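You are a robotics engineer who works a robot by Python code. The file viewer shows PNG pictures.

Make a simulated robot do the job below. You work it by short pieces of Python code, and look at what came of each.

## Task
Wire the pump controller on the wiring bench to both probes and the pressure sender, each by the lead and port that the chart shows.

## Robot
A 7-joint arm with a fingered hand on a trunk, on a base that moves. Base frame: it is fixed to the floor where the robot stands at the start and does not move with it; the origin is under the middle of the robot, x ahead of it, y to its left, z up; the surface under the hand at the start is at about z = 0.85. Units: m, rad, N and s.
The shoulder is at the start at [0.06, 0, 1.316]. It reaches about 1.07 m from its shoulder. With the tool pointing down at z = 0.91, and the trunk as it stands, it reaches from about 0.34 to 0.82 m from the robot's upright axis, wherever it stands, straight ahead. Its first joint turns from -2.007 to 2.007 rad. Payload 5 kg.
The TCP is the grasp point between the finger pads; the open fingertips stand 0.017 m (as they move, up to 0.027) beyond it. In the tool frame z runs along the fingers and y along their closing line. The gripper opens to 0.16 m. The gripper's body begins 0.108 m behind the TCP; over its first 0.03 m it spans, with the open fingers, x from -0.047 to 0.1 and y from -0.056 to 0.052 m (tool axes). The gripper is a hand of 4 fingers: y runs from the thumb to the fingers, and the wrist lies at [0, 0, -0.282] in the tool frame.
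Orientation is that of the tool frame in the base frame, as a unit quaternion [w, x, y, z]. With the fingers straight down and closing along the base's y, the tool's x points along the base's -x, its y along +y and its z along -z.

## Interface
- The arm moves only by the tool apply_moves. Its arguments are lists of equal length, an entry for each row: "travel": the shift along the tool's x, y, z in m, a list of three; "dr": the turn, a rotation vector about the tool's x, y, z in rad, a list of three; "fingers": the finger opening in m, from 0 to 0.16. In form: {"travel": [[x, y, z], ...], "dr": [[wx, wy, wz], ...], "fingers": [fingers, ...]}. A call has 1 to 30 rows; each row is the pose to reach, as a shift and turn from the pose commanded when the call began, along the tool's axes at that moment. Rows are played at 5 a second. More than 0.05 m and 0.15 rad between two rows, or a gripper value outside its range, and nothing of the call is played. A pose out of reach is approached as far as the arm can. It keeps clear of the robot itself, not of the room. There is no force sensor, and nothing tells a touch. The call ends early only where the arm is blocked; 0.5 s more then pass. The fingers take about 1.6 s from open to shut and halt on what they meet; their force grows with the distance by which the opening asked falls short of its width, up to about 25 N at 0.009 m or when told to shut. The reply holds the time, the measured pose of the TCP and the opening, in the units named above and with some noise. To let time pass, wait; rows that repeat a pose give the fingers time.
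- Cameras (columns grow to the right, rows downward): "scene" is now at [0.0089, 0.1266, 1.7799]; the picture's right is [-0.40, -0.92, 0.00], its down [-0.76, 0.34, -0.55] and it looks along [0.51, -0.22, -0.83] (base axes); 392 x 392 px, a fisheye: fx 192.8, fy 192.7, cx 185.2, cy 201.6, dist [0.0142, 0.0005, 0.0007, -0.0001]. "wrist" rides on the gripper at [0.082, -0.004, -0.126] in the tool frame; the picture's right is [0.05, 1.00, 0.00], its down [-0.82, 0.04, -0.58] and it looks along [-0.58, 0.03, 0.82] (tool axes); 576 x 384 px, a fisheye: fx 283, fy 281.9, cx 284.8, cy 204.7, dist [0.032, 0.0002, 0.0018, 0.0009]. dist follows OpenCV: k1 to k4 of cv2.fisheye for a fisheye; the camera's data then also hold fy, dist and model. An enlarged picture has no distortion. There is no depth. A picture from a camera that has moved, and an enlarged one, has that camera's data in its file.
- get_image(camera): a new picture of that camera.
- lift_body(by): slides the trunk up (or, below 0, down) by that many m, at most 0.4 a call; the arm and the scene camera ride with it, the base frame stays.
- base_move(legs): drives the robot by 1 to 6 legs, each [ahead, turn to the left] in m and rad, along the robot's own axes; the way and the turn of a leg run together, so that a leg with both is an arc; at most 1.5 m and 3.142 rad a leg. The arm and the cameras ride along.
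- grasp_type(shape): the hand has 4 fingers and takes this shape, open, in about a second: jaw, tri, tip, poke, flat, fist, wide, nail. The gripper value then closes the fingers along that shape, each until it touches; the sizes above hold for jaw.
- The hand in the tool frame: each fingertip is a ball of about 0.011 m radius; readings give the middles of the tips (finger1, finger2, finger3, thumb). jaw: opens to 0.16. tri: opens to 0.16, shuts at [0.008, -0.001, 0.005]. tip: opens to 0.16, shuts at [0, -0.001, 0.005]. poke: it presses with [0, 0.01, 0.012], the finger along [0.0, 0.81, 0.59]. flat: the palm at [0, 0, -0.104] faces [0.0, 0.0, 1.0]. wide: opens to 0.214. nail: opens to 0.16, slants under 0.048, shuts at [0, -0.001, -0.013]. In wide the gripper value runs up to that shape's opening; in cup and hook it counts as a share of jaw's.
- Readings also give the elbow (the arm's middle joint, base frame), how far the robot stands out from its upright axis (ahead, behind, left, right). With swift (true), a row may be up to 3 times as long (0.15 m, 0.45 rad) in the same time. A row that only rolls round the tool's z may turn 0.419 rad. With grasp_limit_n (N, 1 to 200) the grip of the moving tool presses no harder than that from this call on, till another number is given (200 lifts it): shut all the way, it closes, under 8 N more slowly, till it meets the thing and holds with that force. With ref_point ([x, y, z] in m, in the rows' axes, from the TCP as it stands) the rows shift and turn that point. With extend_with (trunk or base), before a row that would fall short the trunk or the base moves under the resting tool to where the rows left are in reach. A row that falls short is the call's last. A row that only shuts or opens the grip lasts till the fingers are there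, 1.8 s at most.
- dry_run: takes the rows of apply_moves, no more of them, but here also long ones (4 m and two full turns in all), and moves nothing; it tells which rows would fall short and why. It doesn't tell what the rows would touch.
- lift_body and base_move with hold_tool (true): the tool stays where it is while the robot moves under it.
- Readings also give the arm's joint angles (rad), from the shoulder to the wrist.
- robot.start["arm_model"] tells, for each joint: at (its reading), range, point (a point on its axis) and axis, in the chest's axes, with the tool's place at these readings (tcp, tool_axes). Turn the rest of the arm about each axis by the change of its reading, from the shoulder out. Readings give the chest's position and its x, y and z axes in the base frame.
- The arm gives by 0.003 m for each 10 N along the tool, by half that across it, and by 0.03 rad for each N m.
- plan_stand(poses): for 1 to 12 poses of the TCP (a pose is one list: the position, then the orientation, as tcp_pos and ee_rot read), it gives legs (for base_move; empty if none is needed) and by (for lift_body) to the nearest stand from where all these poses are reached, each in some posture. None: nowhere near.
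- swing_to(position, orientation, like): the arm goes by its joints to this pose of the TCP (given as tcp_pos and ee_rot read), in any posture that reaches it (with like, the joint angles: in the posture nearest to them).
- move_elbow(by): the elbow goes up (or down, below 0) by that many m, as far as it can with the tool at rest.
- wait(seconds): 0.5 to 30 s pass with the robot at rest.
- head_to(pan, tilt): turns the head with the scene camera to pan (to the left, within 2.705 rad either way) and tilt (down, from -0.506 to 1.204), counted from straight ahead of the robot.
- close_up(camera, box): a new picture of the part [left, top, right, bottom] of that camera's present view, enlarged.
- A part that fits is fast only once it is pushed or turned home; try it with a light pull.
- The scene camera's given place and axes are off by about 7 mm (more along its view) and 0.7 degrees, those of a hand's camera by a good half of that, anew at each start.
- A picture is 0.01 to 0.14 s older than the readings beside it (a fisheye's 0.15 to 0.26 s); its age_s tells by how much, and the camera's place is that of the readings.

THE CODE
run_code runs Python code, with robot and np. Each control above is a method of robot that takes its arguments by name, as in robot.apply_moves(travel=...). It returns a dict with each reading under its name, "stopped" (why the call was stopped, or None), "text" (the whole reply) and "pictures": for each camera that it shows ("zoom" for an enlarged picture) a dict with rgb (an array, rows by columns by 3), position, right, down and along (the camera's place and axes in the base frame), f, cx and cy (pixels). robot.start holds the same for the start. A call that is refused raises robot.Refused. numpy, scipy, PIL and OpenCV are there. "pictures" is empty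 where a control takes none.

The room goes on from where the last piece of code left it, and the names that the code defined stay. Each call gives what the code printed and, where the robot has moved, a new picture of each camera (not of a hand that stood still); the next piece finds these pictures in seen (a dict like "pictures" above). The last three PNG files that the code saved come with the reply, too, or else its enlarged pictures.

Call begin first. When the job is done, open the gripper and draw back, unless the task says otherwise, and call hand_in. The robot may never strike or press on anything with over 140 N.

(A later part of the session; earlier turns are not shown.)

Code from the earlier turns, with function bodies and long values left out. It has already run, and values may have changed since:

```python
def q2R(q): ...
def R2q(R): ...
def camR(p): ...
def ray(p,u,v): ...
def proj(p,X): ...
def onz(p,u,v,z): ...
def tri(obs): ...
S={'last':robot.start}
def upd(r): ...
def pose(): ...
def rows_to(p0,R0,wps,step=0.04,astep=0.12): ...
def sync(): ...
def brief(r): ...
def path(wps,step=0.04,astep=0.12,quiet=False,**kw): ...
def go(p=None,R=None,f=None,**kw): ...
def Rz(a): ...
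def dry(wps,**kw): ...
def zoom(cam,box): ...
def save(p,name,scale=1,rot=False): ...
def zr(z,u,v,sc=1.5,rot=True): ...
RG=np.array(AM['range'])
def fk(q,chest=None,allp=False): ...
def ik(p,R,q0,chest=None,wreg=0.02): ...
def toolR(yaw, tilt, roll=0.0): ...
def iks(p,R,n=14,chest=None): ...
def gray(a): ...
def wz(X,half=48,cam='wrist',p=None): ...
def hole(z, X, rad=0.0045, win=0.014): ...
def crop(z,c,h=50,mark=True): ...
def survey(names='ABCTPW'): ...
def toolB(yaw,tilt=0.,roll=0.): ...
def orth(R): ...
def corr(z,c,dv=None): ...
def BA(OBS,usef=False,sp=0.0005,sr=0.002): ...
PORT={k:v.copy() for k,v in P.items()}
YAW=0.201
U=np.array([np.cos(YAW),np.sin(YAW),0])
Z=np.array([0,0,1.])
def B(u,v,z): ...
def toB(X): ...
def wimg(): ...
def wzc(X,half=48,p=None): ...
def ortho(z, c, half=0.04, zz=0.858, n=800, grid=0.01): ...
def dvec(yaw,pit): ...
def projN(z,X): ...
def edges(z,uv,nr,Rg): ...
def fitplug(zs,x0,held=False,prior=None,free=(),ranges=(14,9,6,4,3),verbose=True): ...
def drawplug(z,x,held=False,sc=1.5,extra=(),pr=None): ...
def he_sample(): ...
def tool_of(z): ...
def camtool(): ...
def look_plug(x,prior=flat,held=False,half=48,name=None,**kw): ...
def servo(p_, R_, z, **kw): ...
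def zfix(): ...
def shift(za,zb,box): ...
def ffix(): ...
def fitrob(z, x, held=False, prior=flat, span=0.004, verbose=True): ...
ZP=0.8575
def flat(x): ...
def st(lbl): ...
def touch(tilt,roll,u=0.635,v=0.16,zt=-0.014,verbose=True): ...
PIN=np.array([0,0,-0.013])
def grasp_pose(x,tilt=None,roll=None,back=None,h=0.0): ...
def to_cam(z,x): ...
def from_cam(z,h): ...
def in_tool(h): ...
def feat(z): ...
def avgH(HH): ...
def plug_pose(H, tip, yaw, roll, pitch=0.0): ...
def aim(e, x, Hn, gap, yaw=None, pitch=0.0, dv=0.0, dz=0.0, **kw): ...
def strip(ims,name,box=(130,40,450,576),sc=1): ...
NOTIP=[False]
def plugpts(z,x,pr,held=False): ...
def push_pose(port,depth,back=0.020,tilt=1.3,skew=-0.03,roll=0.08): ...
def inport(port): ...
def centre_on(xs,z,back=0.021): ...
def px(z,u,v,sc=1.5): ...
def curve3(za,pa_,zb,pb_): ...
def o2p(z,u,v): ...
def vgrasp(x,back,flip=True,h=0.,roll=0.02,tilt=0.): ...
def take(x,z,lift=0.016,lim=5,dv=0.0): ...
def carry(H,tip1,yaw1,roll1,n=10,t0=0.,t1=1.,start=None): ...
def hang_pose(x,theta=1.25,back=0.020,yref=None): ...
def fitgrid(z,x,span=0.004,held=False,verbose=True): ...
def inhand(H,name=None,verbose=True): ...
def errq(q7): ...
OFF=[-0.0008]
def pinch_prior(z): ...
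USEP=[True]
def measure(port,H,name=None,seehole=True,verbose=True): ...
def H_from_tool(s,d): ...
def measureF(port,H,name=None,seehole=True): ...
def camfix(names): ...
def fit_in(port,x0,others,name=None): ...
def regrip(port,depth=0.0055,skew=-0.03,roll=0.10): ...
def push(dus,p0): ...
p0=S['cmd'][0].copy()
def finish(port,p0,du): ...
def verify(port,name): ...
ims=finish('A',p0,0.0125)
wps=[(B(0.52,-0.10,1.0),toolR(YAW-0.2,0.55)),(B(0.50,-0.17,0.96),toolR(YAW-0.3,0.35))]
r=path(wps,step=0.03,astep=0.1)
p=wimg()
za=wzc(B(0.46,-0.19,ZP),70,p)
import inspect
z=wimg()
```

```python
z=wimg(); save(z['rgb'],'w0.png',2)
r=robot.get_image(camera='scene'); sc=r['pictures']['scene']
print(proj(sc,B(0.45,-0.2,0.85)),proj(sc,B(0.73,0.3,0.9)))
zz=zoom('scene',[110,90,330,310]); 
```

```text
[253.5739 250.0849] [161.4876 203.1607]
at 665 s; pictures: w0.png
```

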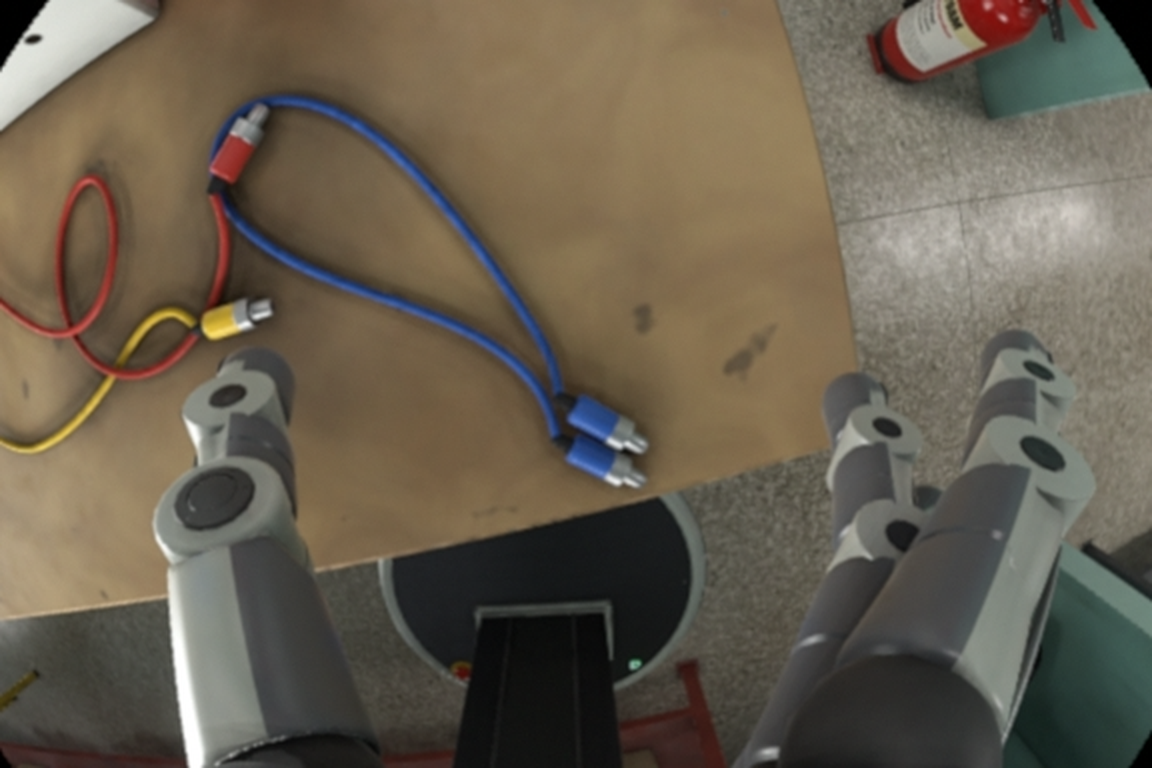

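```python
save(ortho(z,[0.56,-0.08],0.2,0.855,1000,0.02),'o.png')
save(zz,'s.png',1.3)
```

```text
at 665 s; pictures: o.png, s.png
```

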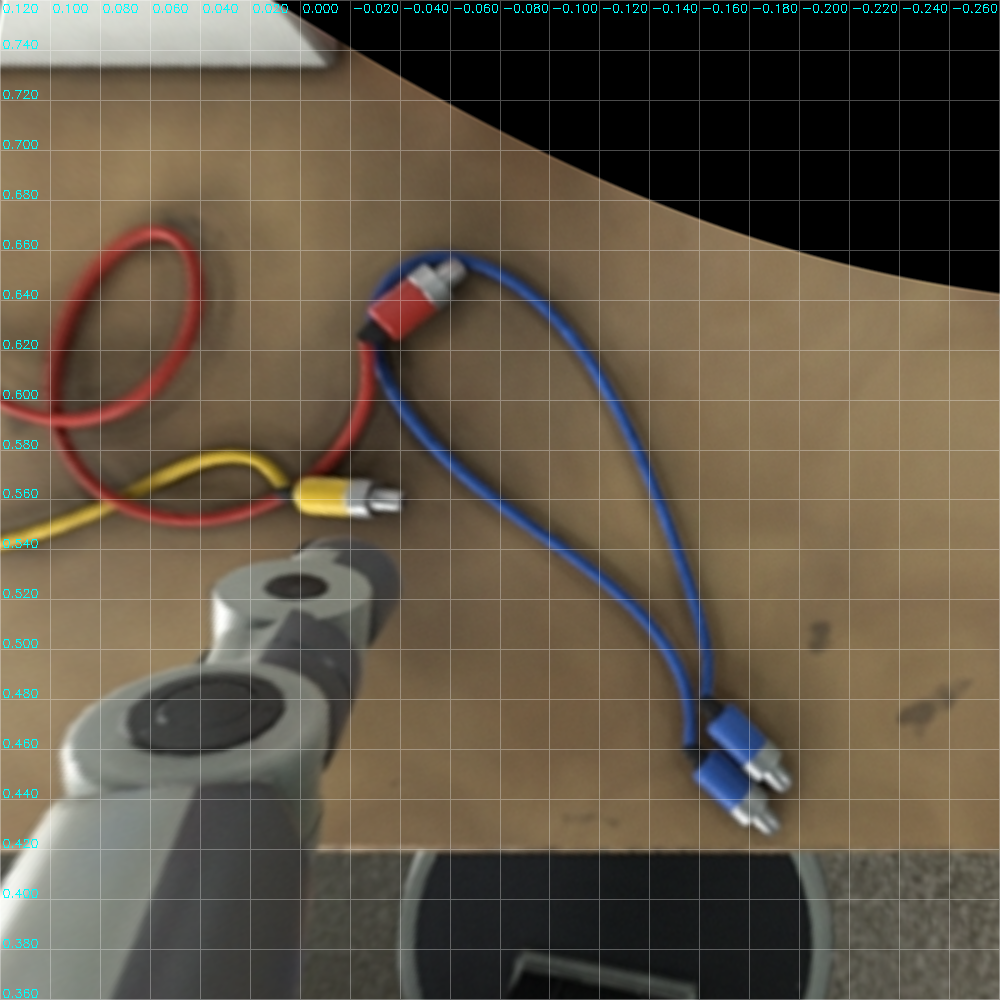

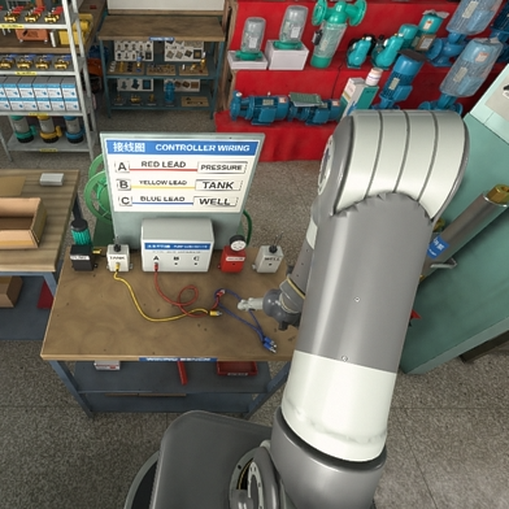

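```python
print(np.round(RG,2).tolist())
P0=B(0.49,-0.16,0.93)
wps=[(P0,toolR(YAW-0.3,0.55,0.1))]+[(P0,toolR(YAW+a,0.55,0.1)) for a in (-0.8,-1.3,-1.8,-2.3)]
t=dry(wps); print(t)
```

```text
[[-1.95, 1.95], [-0.31, 2.71], [-2.57, 2.57], [0.03, 2.57], [-2.86, 2.86], [-2.86, 2.86], [-3.0, 3.0]]
every row is in reach
fingertips at the last pose, as now bent (base frame): [[0.399, -0.014, 0.97], [0.432, -0.017, 0.933], [0.423, 0.03, 0.937], [0.59, -0.107, 0.917]]
at 665 s; pictures: scene, wrist
```

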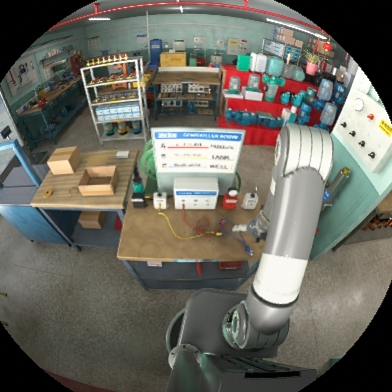

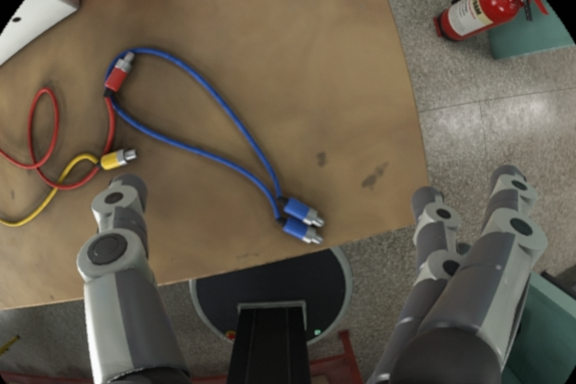

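```python
r=path([(p,R,0.08) for p,R in wps]); r=upd(robot.wait(seconds=0.6)); print(r['fingertips'])
z=wimg(); save(z,'w0.png',2)
```

```text
t 670.5 pos [ 0.513  -0.0588  0.9303] err(mm) [0.9 0.2 0.3] rot err [0.003 0.004 0.   ] w 0.0803 stopped None
[[0.0294, 0.1229, -0.0134], [-0.0002, 0.0501, 0.007], [-0.0301, 0.1248, -0.0152], [-0.0004, -0.0532, 0.0036]]
at 671 s; pictures: scene, wrist, w0.png
```

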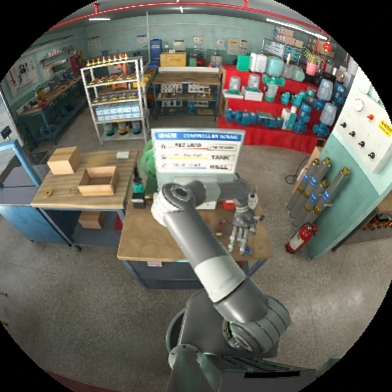

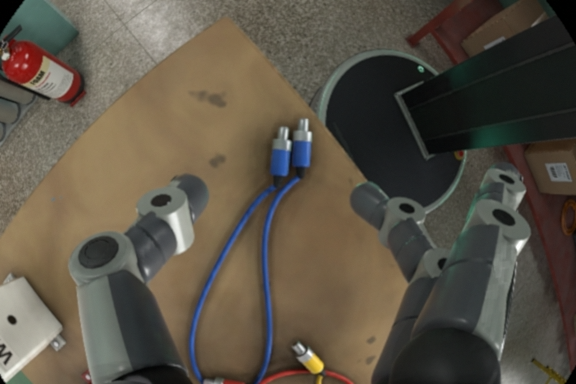

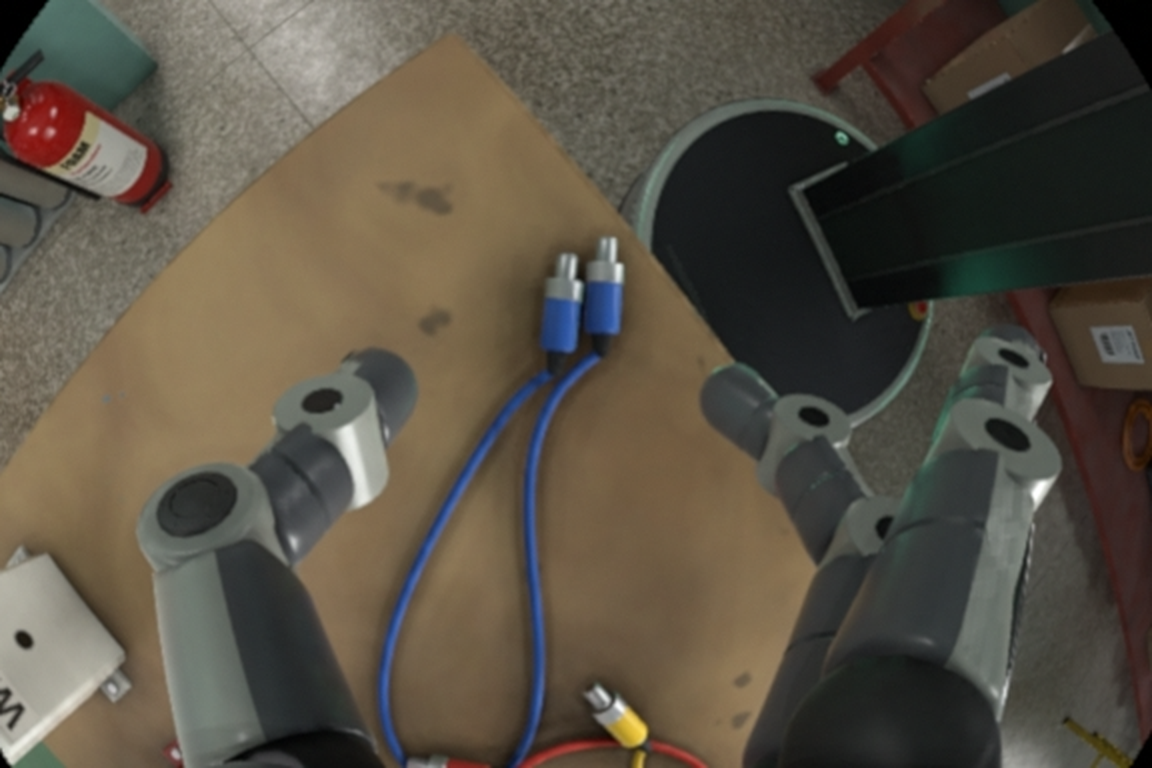

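```python
print(S['last']['joints'] if 'joints' in S['last'] else S['last'].keys())
zc=wzc(B(0.49,-0.165,0.855),half=90); save(ortho(zc,[0.50,-0.165],0.08,0.8535,900,0.01),'o.png')
print([np.round(toB(p),3) for p in fk(np.array(S['last']['joints']),allp=True)] if 'joints' in S['last'] else '')
```

```text
dict_keys(['stopped', 'text', 'time_s', 'tcp_pos', 'ee_rot', 'width', 'shape', 'fingertips', 'joint angles', 'elbow', 'trunk travel left (down, up)', 'robot x, y, heading', 'stands out', 'chest position', 'chest axes', 'head pan, tilt', 'pictures'])
at 671 s; pictures: o.png
```

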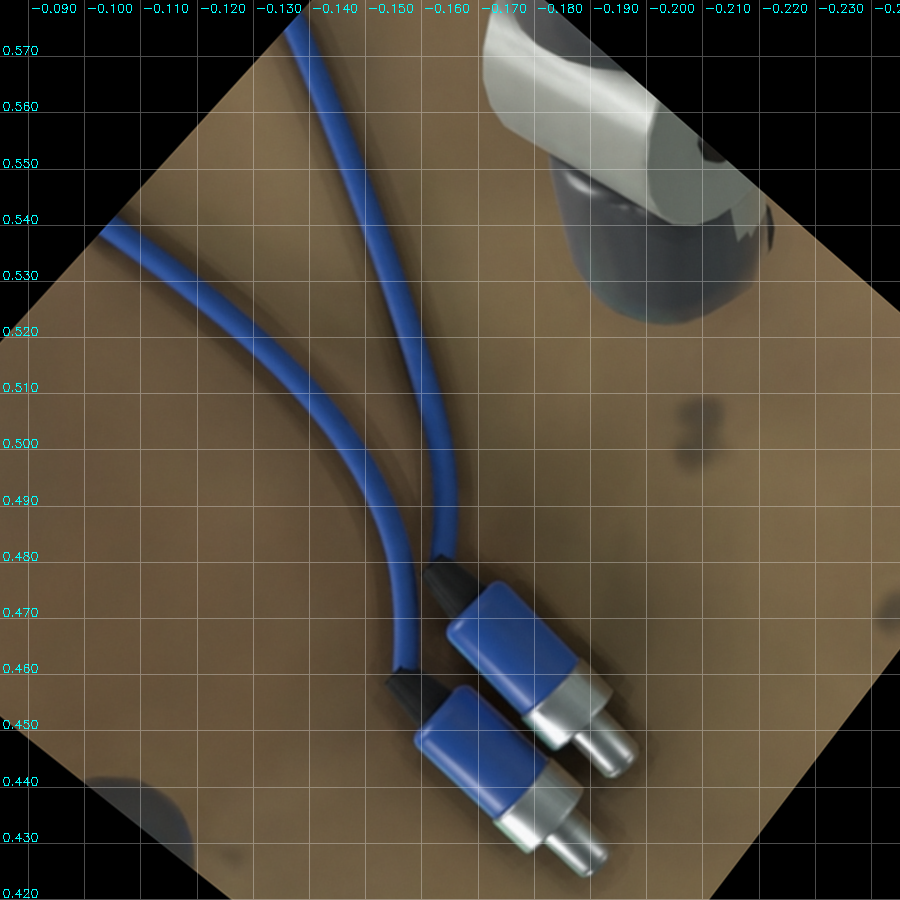

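```python
print(S['last']['joint angles'],S['last']['elbow'])
TH=np.array([0,-0.053,0.004])
Rs=toolR(YAW-2.3,0.55,0.25)
def thumb_to(u,v,zc,R_=None,**kw):
    R_=Rs if R_ is None else R_
    return go(B(u,v,zc)-R_@TH+OFF,R_,**kw)
OFF=np.zeros(3)
thumb_to(0.532,-0.1385,0.885,step=0.02); r=upd(robot.wait(seconds=0.6))
pt,Rt=camtool(); print([np.round(toB(pt+Rt@np.array(ft)),4) for ft in r['fingertips']]); print('meas',np.round(toB(pose()[0]+pose()[1]@TH),4))
OFF=B(0.532,-0.1385,0.885)-(pt+Rt@TH); print(OFF)
thumb_to(0.532,-0.1385,0.868,step=0.008); r=upd(robot.wait(seconds=0.6))
pt,Rt=camtool(); print([np.round(toB(pt+Rt@np.array(ft)),4) for ft in r['fingertips']]); print('meas',np.round(toB(pose()[0]+pose()[1]@TH),4))
z=wimg(); save(z,'w0.png',2)
```

```text
[-0.881, 1.398, -1.101, 1.731, 0.463, 1.319, 2.779] [0.3339, 0.2766, 1.3496]
t 672.4 pos [ 0.5064 -0.0034  0.9012] err(mm) [ 0.  -1.2 -0.2] rot err [-0.004  0.001  0.004] w 0.0803 stopped None
[array([ 0.3989, -0.0419,  0.9574]), array([ 0.4553, -0.0724,  0.9076]), array([0.4264, 0.0028, 0.9292]), array([ 0.532 , -0.1379,  0.8849])]
meas [ 0.532  -0.1399  0.8848]
[ 0.0006 -0.0002  0.0002]
t 673.9 pos [ 0.5072 -0.0019  0.8841] err(mm) [ 0.3  0.6 -0.5] rot err [-0.004  0.001  0.004] w 0.0803 stopped None
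[array([ 0.4009, -0.0431,  0.939 ]), array([ 0.4573, -0.0737,  0.8892]), array([0.4283, 0.0016, 0.9107]), array([ 0.5341, -0.1391,  0.8667])]
meas [ 0.533  -0.1382  0.8676]
at 675 s; pictures: scene, wrist, w0.png
```

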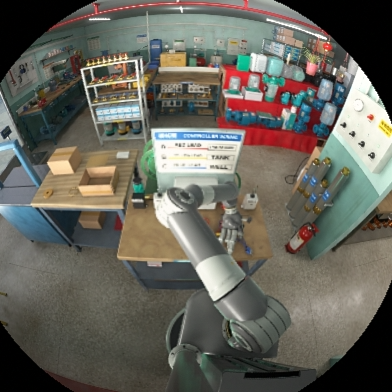

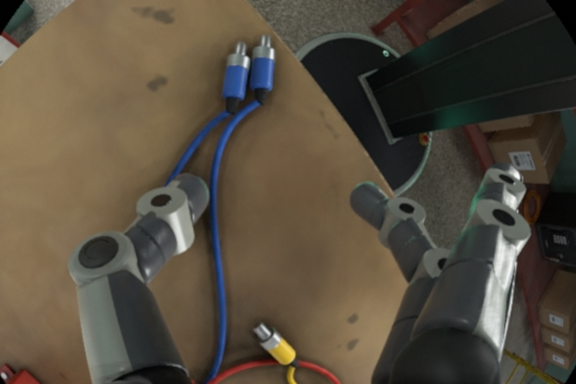

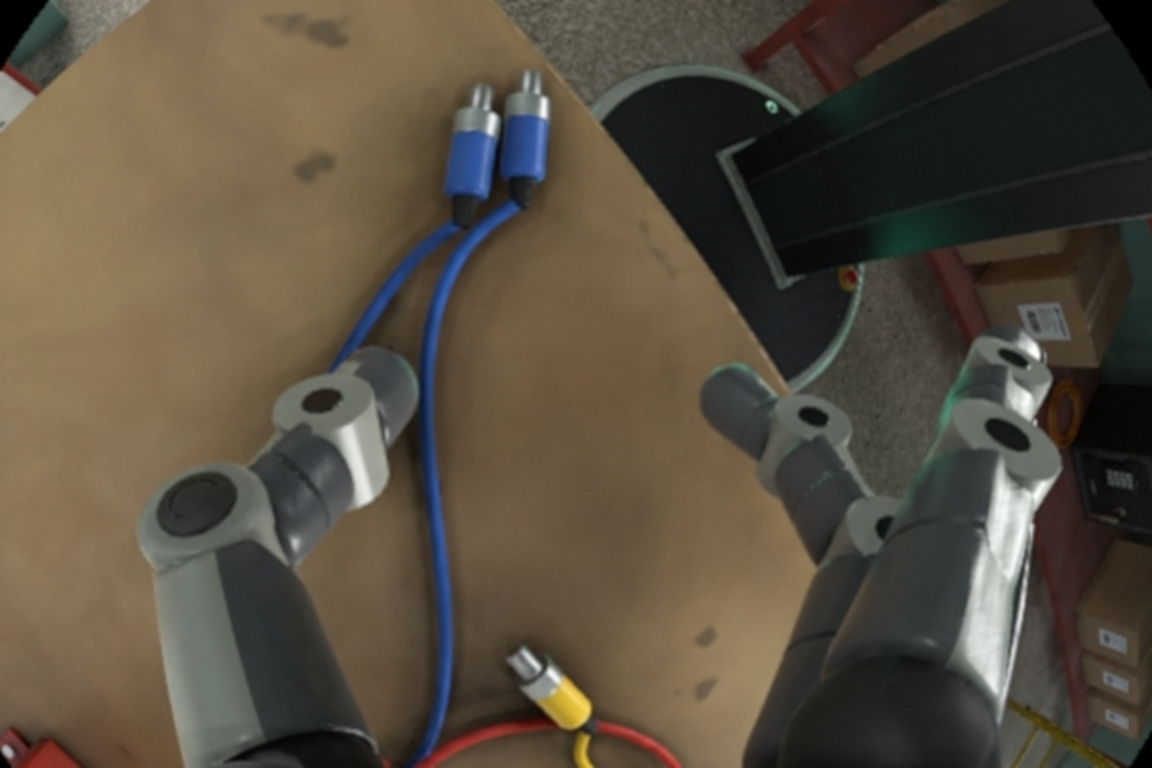

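```python
thumb_to(0.532,-0.1385,0.8628,step=0.003); r=upd(robot.wait(seconds=0.5))
pt,Rt=camtool(); print(np.round(toB(pt+Rt@np.array(r['fingertips'][3])),4),'meas',np.round(toB(pose()[0]+pose()[1]@TH),4))
thumb_to(0.540,-0.163,0.8628,step=0.004); r=upd(robot.wait(seconds=0.5))
pt,Rt=camtool(); print(np.round(toB(pt+Rt@np.array(r['fingertips'][3])),4),'meas',np.round(toB(pose()[0]+pose()[1]@TH),4))
z=wimg(); save(z,'w0.png',2)
```

```text
t 675.2 pos [ 0.5081 -0.0023  0.8826] err(mm) [1.2 0.2 3.2] rot err [-0.008 -0.009  0.003] w 0.0793 stopped None
[ 0.5321 -0.1371  0.8672] meas [ 0.5341 -0.1385  0.8672]
t 678.8 pos [ 0.5197 -0.0244  0.8829] err(mm) [0.  0.5 3.5] rot err [-0.006 -0.01  -0.   ] w 0.0803 stopped None
[ 0.5396 -0.1605  0.8658] meas [ 0.5407 -0.163   0.8672]
at 681 s; pictures: scene, wrist, w0.png
```

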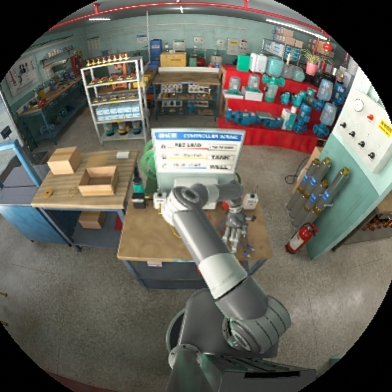

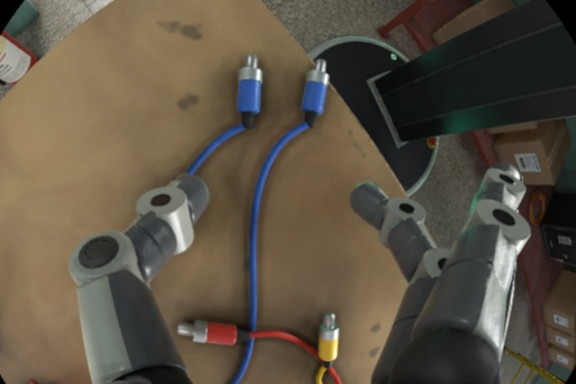

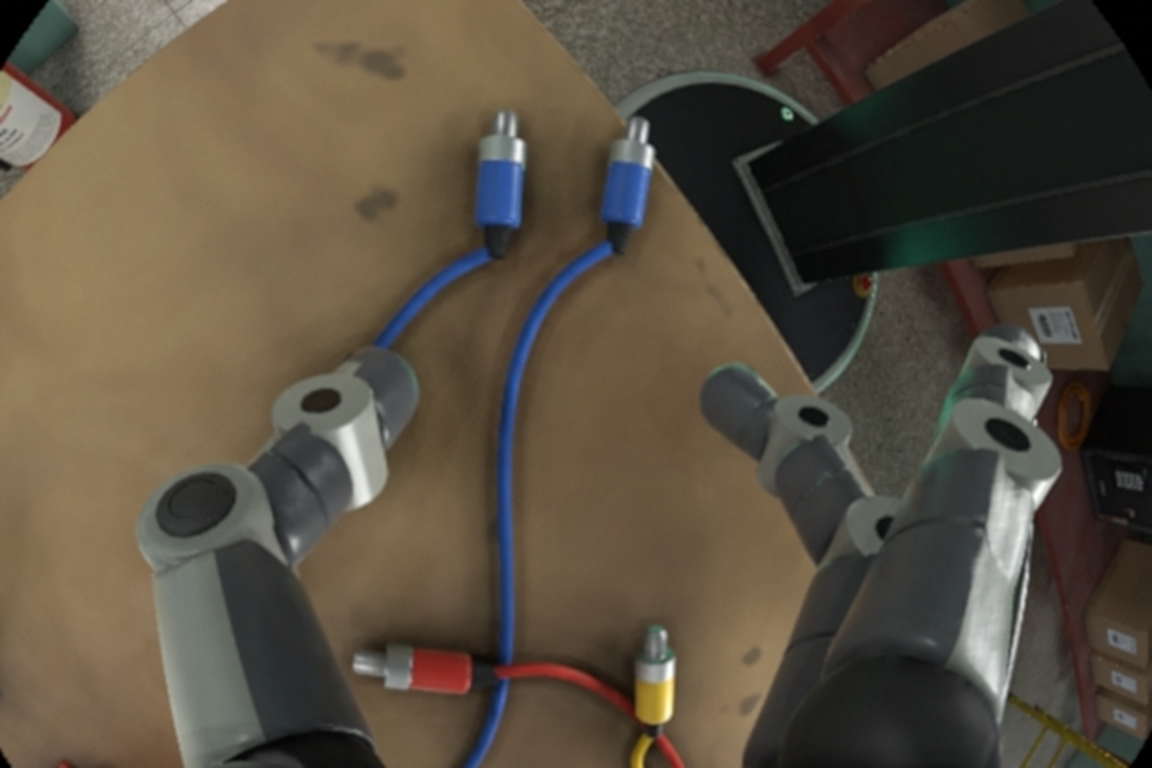

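```python
print(S['last']['joint angles'],S['last']['elbow'],S['last']['fingertips'])
print([np.round(toB(p),3) for p in fk(np.array(S['last']['joint angles']),allp=True)])
za=zoom('wrist',[120,140,260,280])
thumb_to(0.540,-0.163,0.872,step=0.002); r=upd(robot.wait(seconds=0.5))
thumb_to(0.540,-0.163,0.92,step=0.01); r=upd(robot.wait(seconds=0.5))
z=wimg(); save(za,'a.png'); save(ortho(z,[0.54,-0.10],0.15,0.855,1000,0.02),'o.png')
```

```text
[-0.798, 1.475, -1.014, 1.534, 0.393, 1.471, 2.782] [0.3546, 0.2523, 1.3143] [[0.0294, 0.1229, -0.0134], [-0.0002, 0.0501, 0.007], [-0.0301, 0.1248, -0.0152], [0.0003, -0.0523, 0.0041]]
[array([ 0.058, -0.011,  1.2  ]), array([ 0.058, -0.011,  1.3  ]), array([0.154, 0.054, 1.311]), array([0.397, 0.179, 1.316]), array([0.498, 0.12 , 1.255]), array([ 0.645, -0.055,  1.116]), array([ 0.61 , -0.073,  1.058])]
t 687.0 pos [ 0.5206 -0.0251  0.8872] err(mm) [ 0.9 -0.2 -1.4] rot err [-0.001  0.001 -0.004] w 0.0808 stopped None
t 689.6 pos [ 0.52   -0.0242  0.9356] err(mm) [ 0.3  0.7 -1. ] rot err [-0.003 -0.    -0.003] w 0.0804 stopped None
at 691 s; pictures: scene, wrist, a.png, o.png
```

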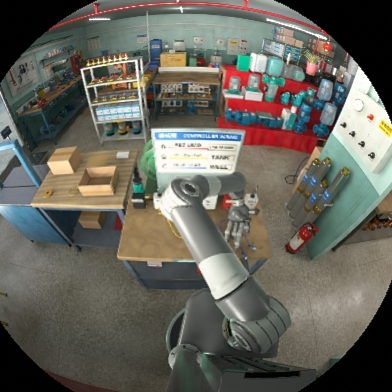

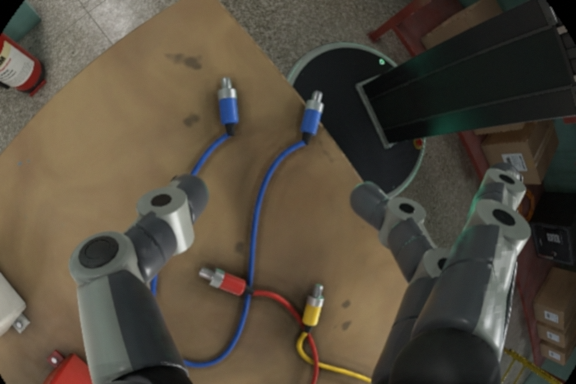

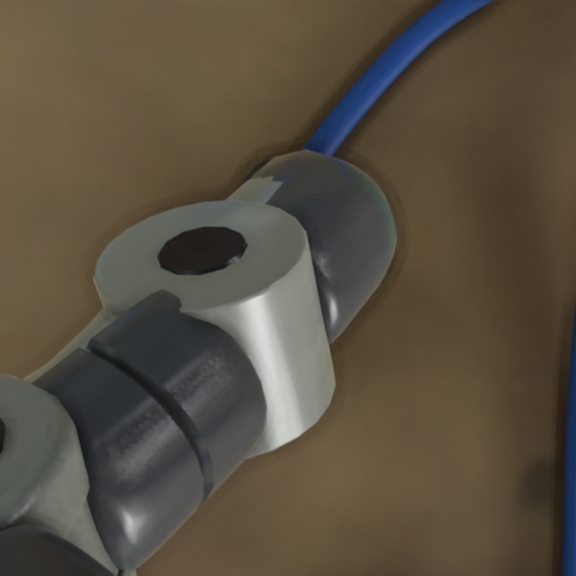

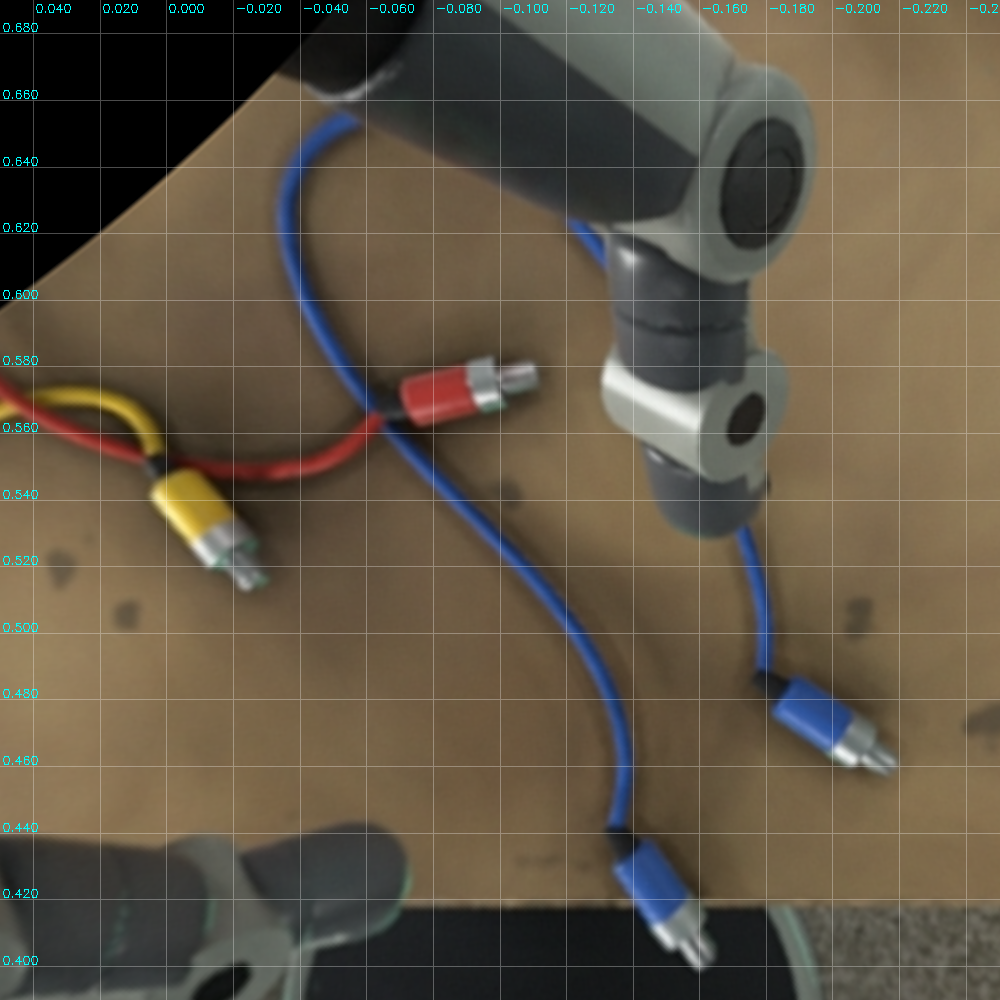

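```python
TILT=0.62; ROLL=0.03; BACK=0.021; USEP[0]=False
r=upd(robot.grasp_type(shape='nail')); S['f']=0.16
xo=np.r_[B(0.4115,-0.152,ZP),YAW-2.5,0]
p_,R_=grasp_pose(xo,h=0.035)
print(dry([(p_,R_),(p_-Z*0.035,R_)]))
r=go(p_,R_,0.023); r=upd(robot.wait(seconds=0.5)); print(r['joint angles'],r['fingertips'])
z=feat(wzc(xo[:3],half=60)); save(ortho(z,[0.425,-0.148],0.04,0.8575,700,0.01),'o.png'); save(z,'a.png')
```

```text
every row is in reach
fingertips at the last pose, as now bent (base frame): [[0.34, 0.012, 0.884], [0.373, 0.001, 0.85], [0.371, 0.051, 0.851], [0.51, -0.12, 0.846]]
t 698.2 pos [ 0.4423 -0.0559  0.8857] err(mm) [ 0.   0.6 -1.6] rot err [ 0.001 -0.002  0.001] w 0.1027 stopped None
[-1.044, 1.635, -1.199, 1.859, 0.665, 1.484, 2.789] [[0.0301, 0.1226, -0.0113], [0.0006, 0.0271, -0.0119], [-0.0301, 0.1248, -0.0152], [0.0002, -0.0417, -0.0059]]
at 701 s; pictures: scene, wrist, o.png, a.png
```

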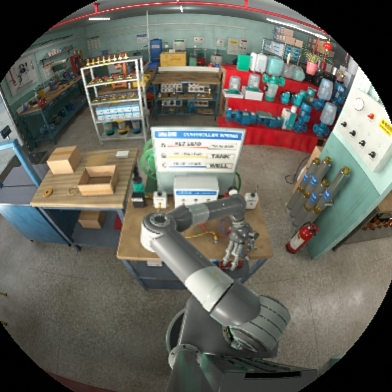

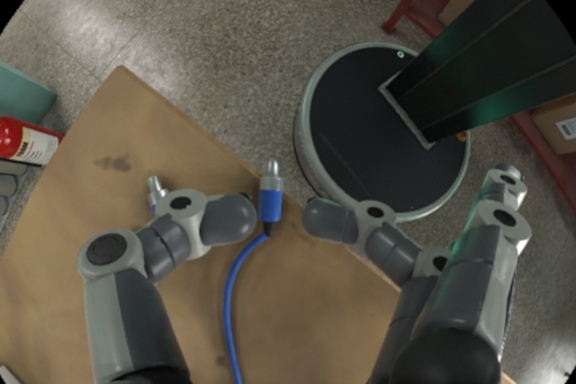

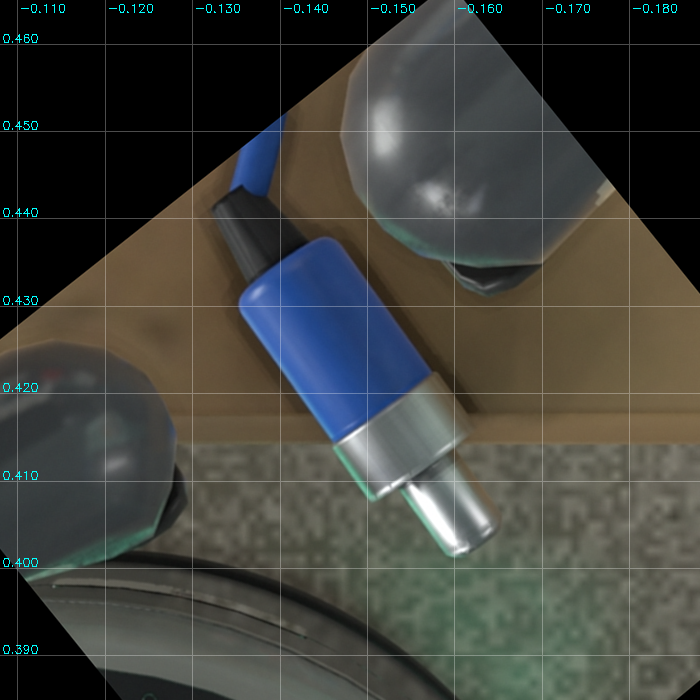

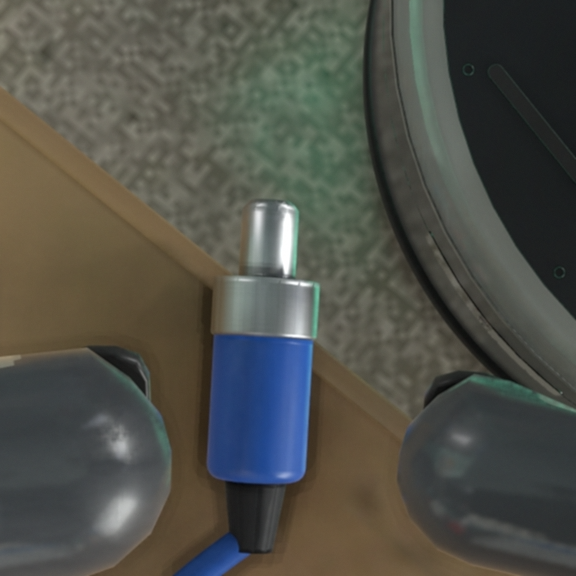

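```python
r=upd(robot.wait(seconds=0.5)); print(r['width'],r['fingertips'])
z=feat(wzc(xo[:3],half=60)); xo=fitrob(z,xo)
p_,R_=grasp_pose(xo,h=0.012); servo(p_,R_,z,step=0.008); r=upd(robot.wait(seconds=0.5))
z=feat(zfix()); xo=fitrob(z,xo,span=0.002); save(drawplug(z,xo,False),'a.png')
pt,Rt=tool_of(z); print([np.round(toB(pt+Rt@np.array(ft)),4) for ft in r['fingertips']])
```

```text
0.0231 [[0.0312, 0.1249, -0.0151], [-0.0001, 0.0218, -0.0116], [-0.0301, 0.1248, -0.0152], [0.0007, -0.0242, -0.0135]]
shoulder(uvz) [ 0.4118 -0.1563  0.8572] yaw-bench -2.520 pitch -0.000 med res 0.50 n 83 sd [0.  0.  0.  1.7 0.5] {}
t 703.6 pos [ 0.4432 -0.0606  0.8659] err(mm) [-0.2  1.1  0.1] rot err [ 0.003 -0.    -0.005] w 0.0231 stopped None
shoulder(uvz) [ 0.412  -0.1561  0.8572] yaw-bench -2.521 pitch -0.000 med res 0.75 n 80 sd [0.  0.  0.  1.7 0.5] {}
[array([ 0.3368, -0.057 ,  0.8993]), array([ 0.4153, -0.1268,  0.8752]), array([ 0.377 , -0.0272,  0.8639]), array([ 0.4424, -0.1641,  0.8759])]
at 704 s; pictures: scene, wrist, a.png
```

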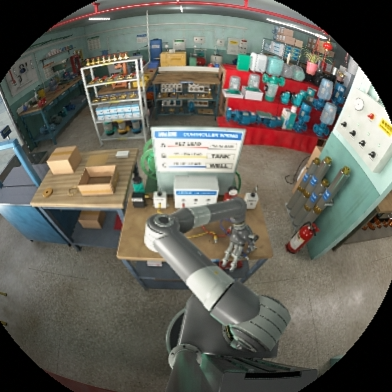

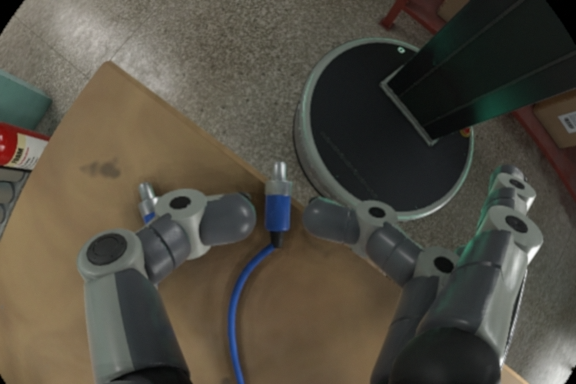

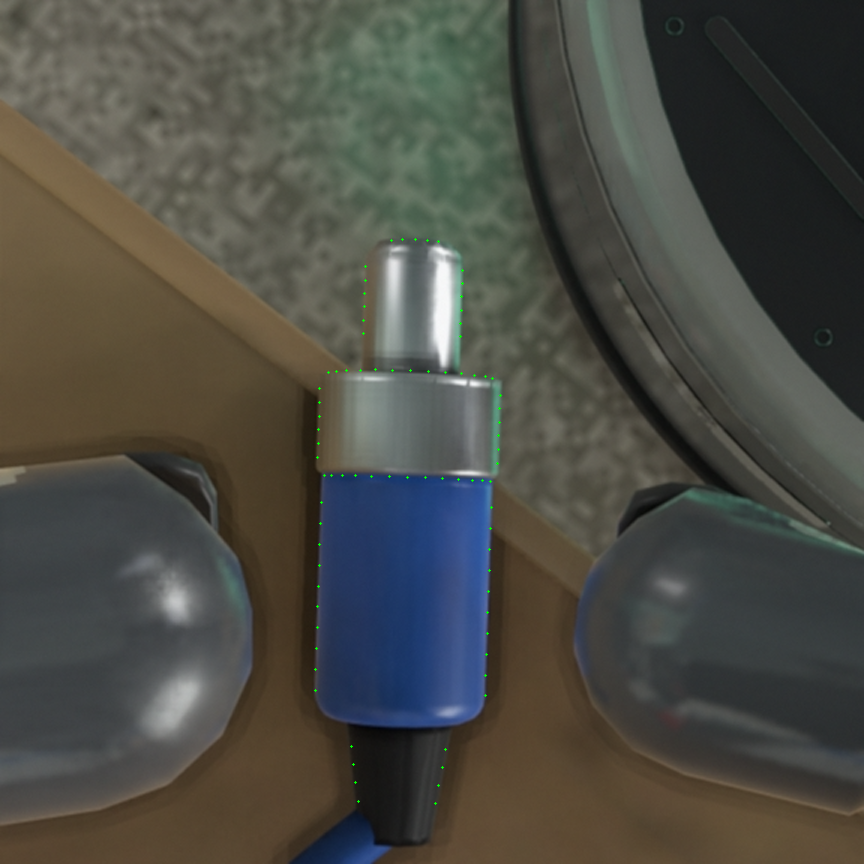

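```python
Hb=take(xo,z,lift=0.012,lim=5)
```

```text
t 705.1 pos [ 0.4441 -0.0633  0.8533] err(mm) [ 0.2 -1.9  0.3] rot err [ 0.001 -0.001 -0.003] w 0.0233 stopped None
t 708.2 pos [ 0.4453 -0.061   0.8538] err(mm) [1.4 0.4 0.8] rot err [ 0.    -0.003 -0.001] w 0.0069 stopped None
[[0.0293, 0.108, -0.0028], [-0.0002, 0.0131, -0.013], [-0.0302, 0.1083, -0.0042], [-0.0006, -0.0182, -0.0144]]
shoulder(uvz) [ 0.4138 -0.1568  0.8575] yaw-bench -2.521 pitch -0.000 med res 0.50 n 70 sd [0.  0.  0.  2.  0.5] {}
on bench (array([ 0.0135, -0.0015,  0.0043]), array([ 0.8162, -0.002 ,  0.5778]))
free fit (array([ 0.0139, -0.0015,  0.0034]), array([ 0.7999, -0.0027,  0.6002]))
0.0065 [[0.0297, 0.1088, -0.0033], [0.0002, 0.0123, -0.0121], [-0.0292, 0.109, -0.003], [-0.0006, -0.0182, -0.0144]]
lifted   (array([ 0.012 , -0.0016,  0.0064]), array([0.8171, 0.0036, 0.5765]))
at 711 s; pictures: scene, wrist, a.png
```

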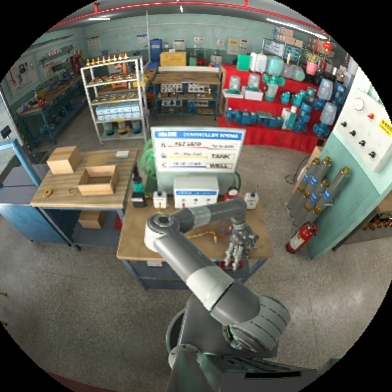

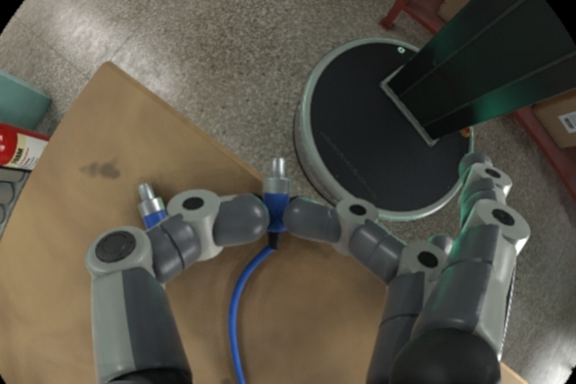

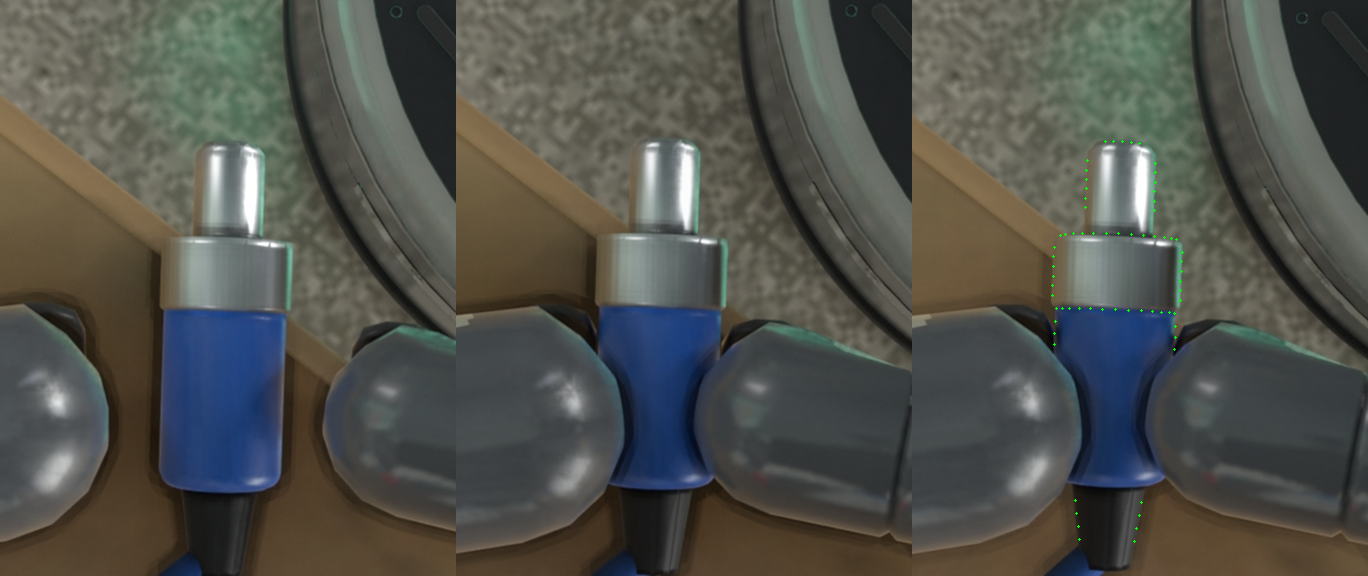

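```python
def nailchk(H,name=None):
    z=feat(zfix()); x=fitplug([z],from_cam(z,H),held=True,ranges=(8,5,3,3),verbose=False); Hn=to_cam(z,x); s,d=in_tool(Hn)
    off=s-d*((s-PIN)@d)-PIN
    print('t',S['last']['time_s'],'axis off PIN mm',np.round(off*1000,1),'back %.1f'%(((s-PIN)@d)*1000),'d',np.round(d,3),'w',S['last']['width'],'sh',np.round(toB(x[:3]),4),'yaw %.3f pitch %.3f'%(x[3]-YAW,x[4]))
    if name: save(drawplug(z,x,True),name)
    return Hn,z,x
pc,Rc=S['cmd']
go(pc+Z*0.022,step=0.008,quiet=True); upd(robot.wait(seconds=0.5))
Hb,z1,x=nailchk(Hb)
wp=carry(Hb,B(0.46,-0.17,0.905),YAW-2.2,0.15,n=4)
print(dry(wp)); path(wp,step=0.012,astep=0.08); upd(robot.wait(seconds=0.5))
Hb,z2,x=nailchk(Hb); strip([z1,z2],'a.png',box=(60,0,516,576))
wp=carry(Hb,B(0.62,-0.229,0.905),YAW,0.15,n=10); print(dry(wp)); print(S['last']['joint angles'])
```

```text
t 712.4 axis off PIN mm [-5.9 -1.7  9.1] back 20.8 d [0.841 0.006 0.541] w 0.0065 sh [ 0.4118 -0.1582  0.8867] yaw -2.526 pitch 0.047
every row is in reach
fingertips at the last pose, as now bent (base frame): [[0.388, -0.03, 0.94], [0.487, -0.041, 0.917], [0.404, 0.018, 0.908], [0.514, -0.053, 0.914]]
t 714.5 pos [ 0.4926 -0.0511  0.9048] err(mm) [-0.9  0.4 -0.4] rot err [-0.004  0.002  0.   ] w 0.0065 stopped None
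t 715.3 axis off PIN mm [-5.9 -1.6  8.7] back 21.0 d [0.831 0.002 0.556] w 0.0065 sh [ 0.4659 -0.1598  0.9029] yaw -2.199 pitch -0.018
every row is in reach
fingertips at the last pose, as now bent (base frame): [[0.673, -0.205, 0.94], [0.625, -0.119, 0.916], [0.625, -0.22, 0.907], [0.618, -0.09, 0.914]]
[-0.997, 1.559, -1.197, 1.773, 0.6, 1.408, 2.569]
at 716 s; pictures: scene, wrist, a.png
```

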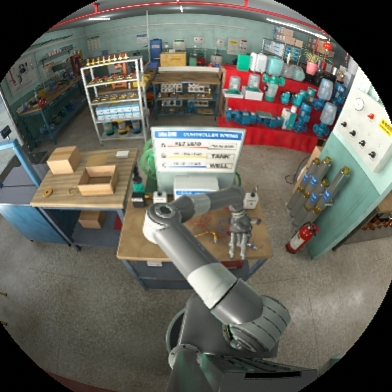

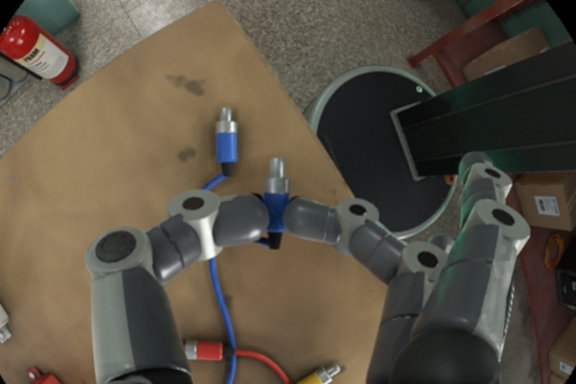

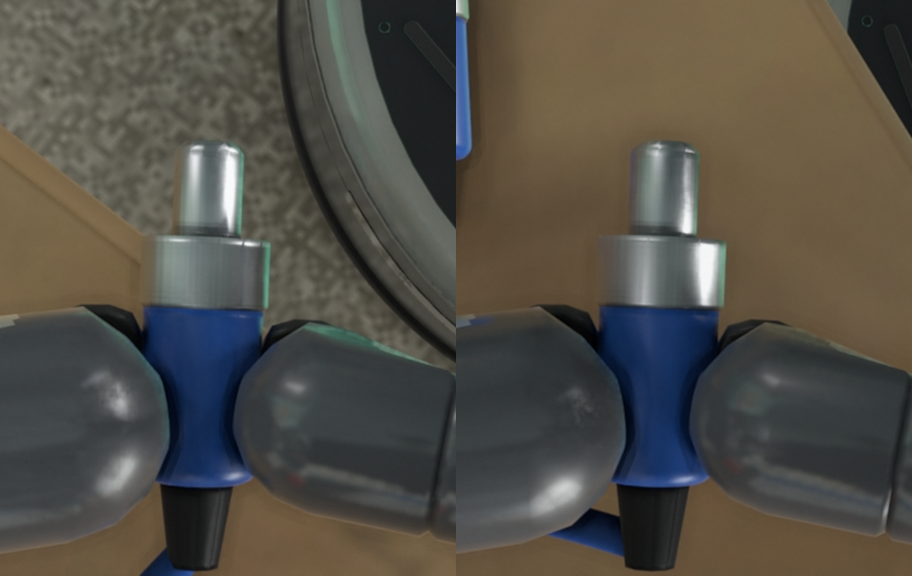

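```python
wp=carry(Hb,B(0.54,-0.225,0.92),YAW-1.1,0.15,n=6); print(dry(wp)); path(wp,step=0.015,astep=0.09); r=upd(robot.wait(seconds=0.5))
Hb,z2,x=nailchk(Hb); print(r['joint angles'],r['elbow'])
z=wimg(); save(z,'w0.png',2); zz=zoom('scene',[150,170,290,310]); save(zz,'s.png',1.3)
```

```text
every row is in reach
fingertips at the last pose, as now bent (base frame): [[0.49, -0.178, 0.955], [0.545, -0.096, 0.931], [0.455, -0.142, 0.922], [0.568, -0.076, 0.929]]
t 719.6 pos [ 0.5562 -0.0945  0.9186] err(mm) [-1.1 -0.2 -1.4] rot err [-0.002  0.001  0.001] w 0.0046 stopped None
t 720.5 axis off PIN mm [-7.1 -2.  11.2] back 21.2 d [0.844 0.011 0.537] w 0.0054 sh [ 0.5345 -0.2136  0.9168] yaw -1.105 pitch 0.026
[-0.967, 1.22, -0.949, 2.114, 1.283, 0.309, 1.489] [0.2964, 0.2884, 1.403]
at 721 s; pictures: scene, wrist, w0.png, s.png
```

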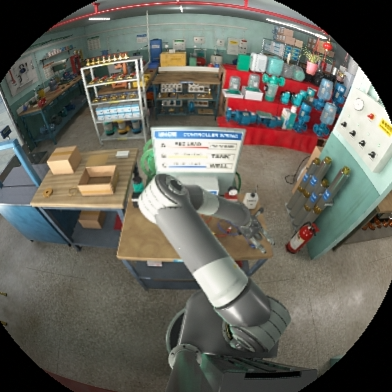

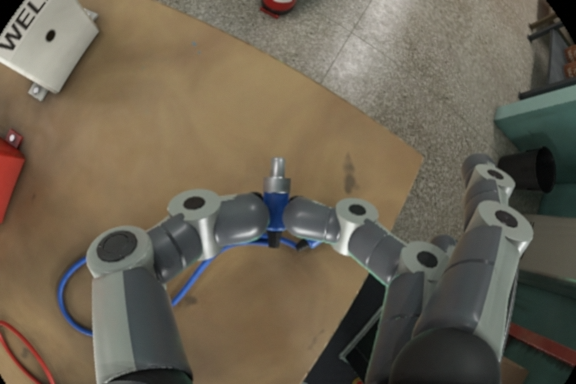

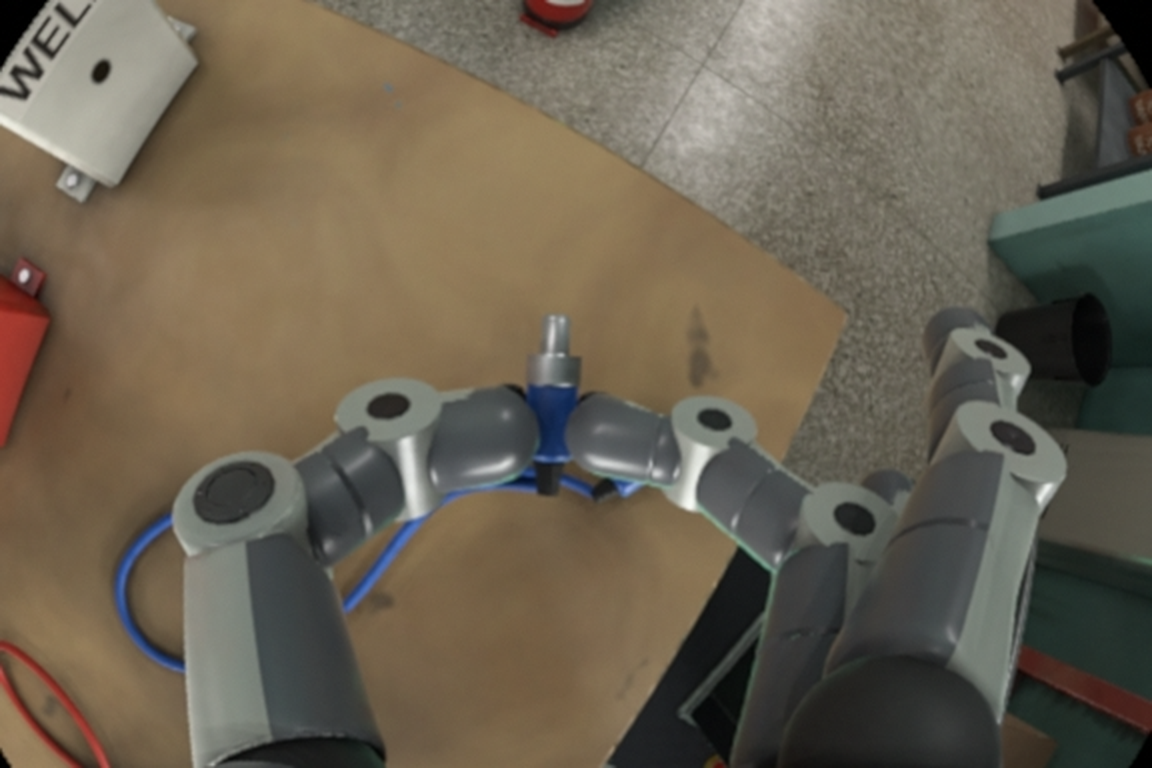

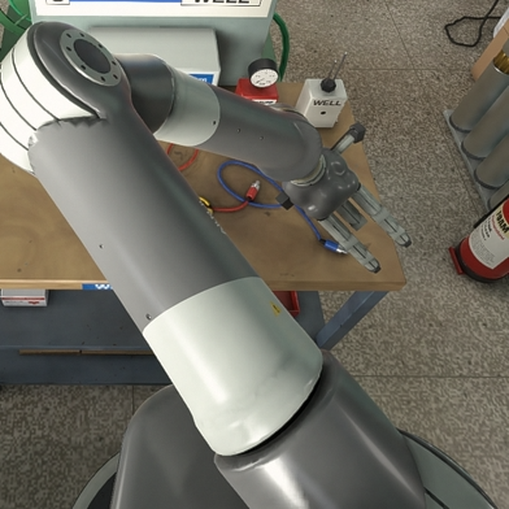

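```python
r=upd(robot.wait(seconds=0.5)); print(r['width'],r['fingertips'])
Hn,z3,x=nailchk(Hb); strip([z1,z2,drawplug(z3,x,True,sc=1)],'a.png',box=(60,0,516,576))
```

```text
0.0054 [[0.0299, 0.1105, -0.0032], [0.0002, 0.0115, -0.0112], [-0.0292, 0.1097, -0.004], [-0.0001, -0.0177, -0.0134]]
t 721.8 axis off PIN mm [-7.2 -2.  11.4] back 21.2 d [0.845 0.012 0.535] w 0.0054 sh [ 0.5344 -0.2136  0.9165] yaw -1.106 pitch 0.028
at 722 s; pictures: scene, wrist, a.png
```

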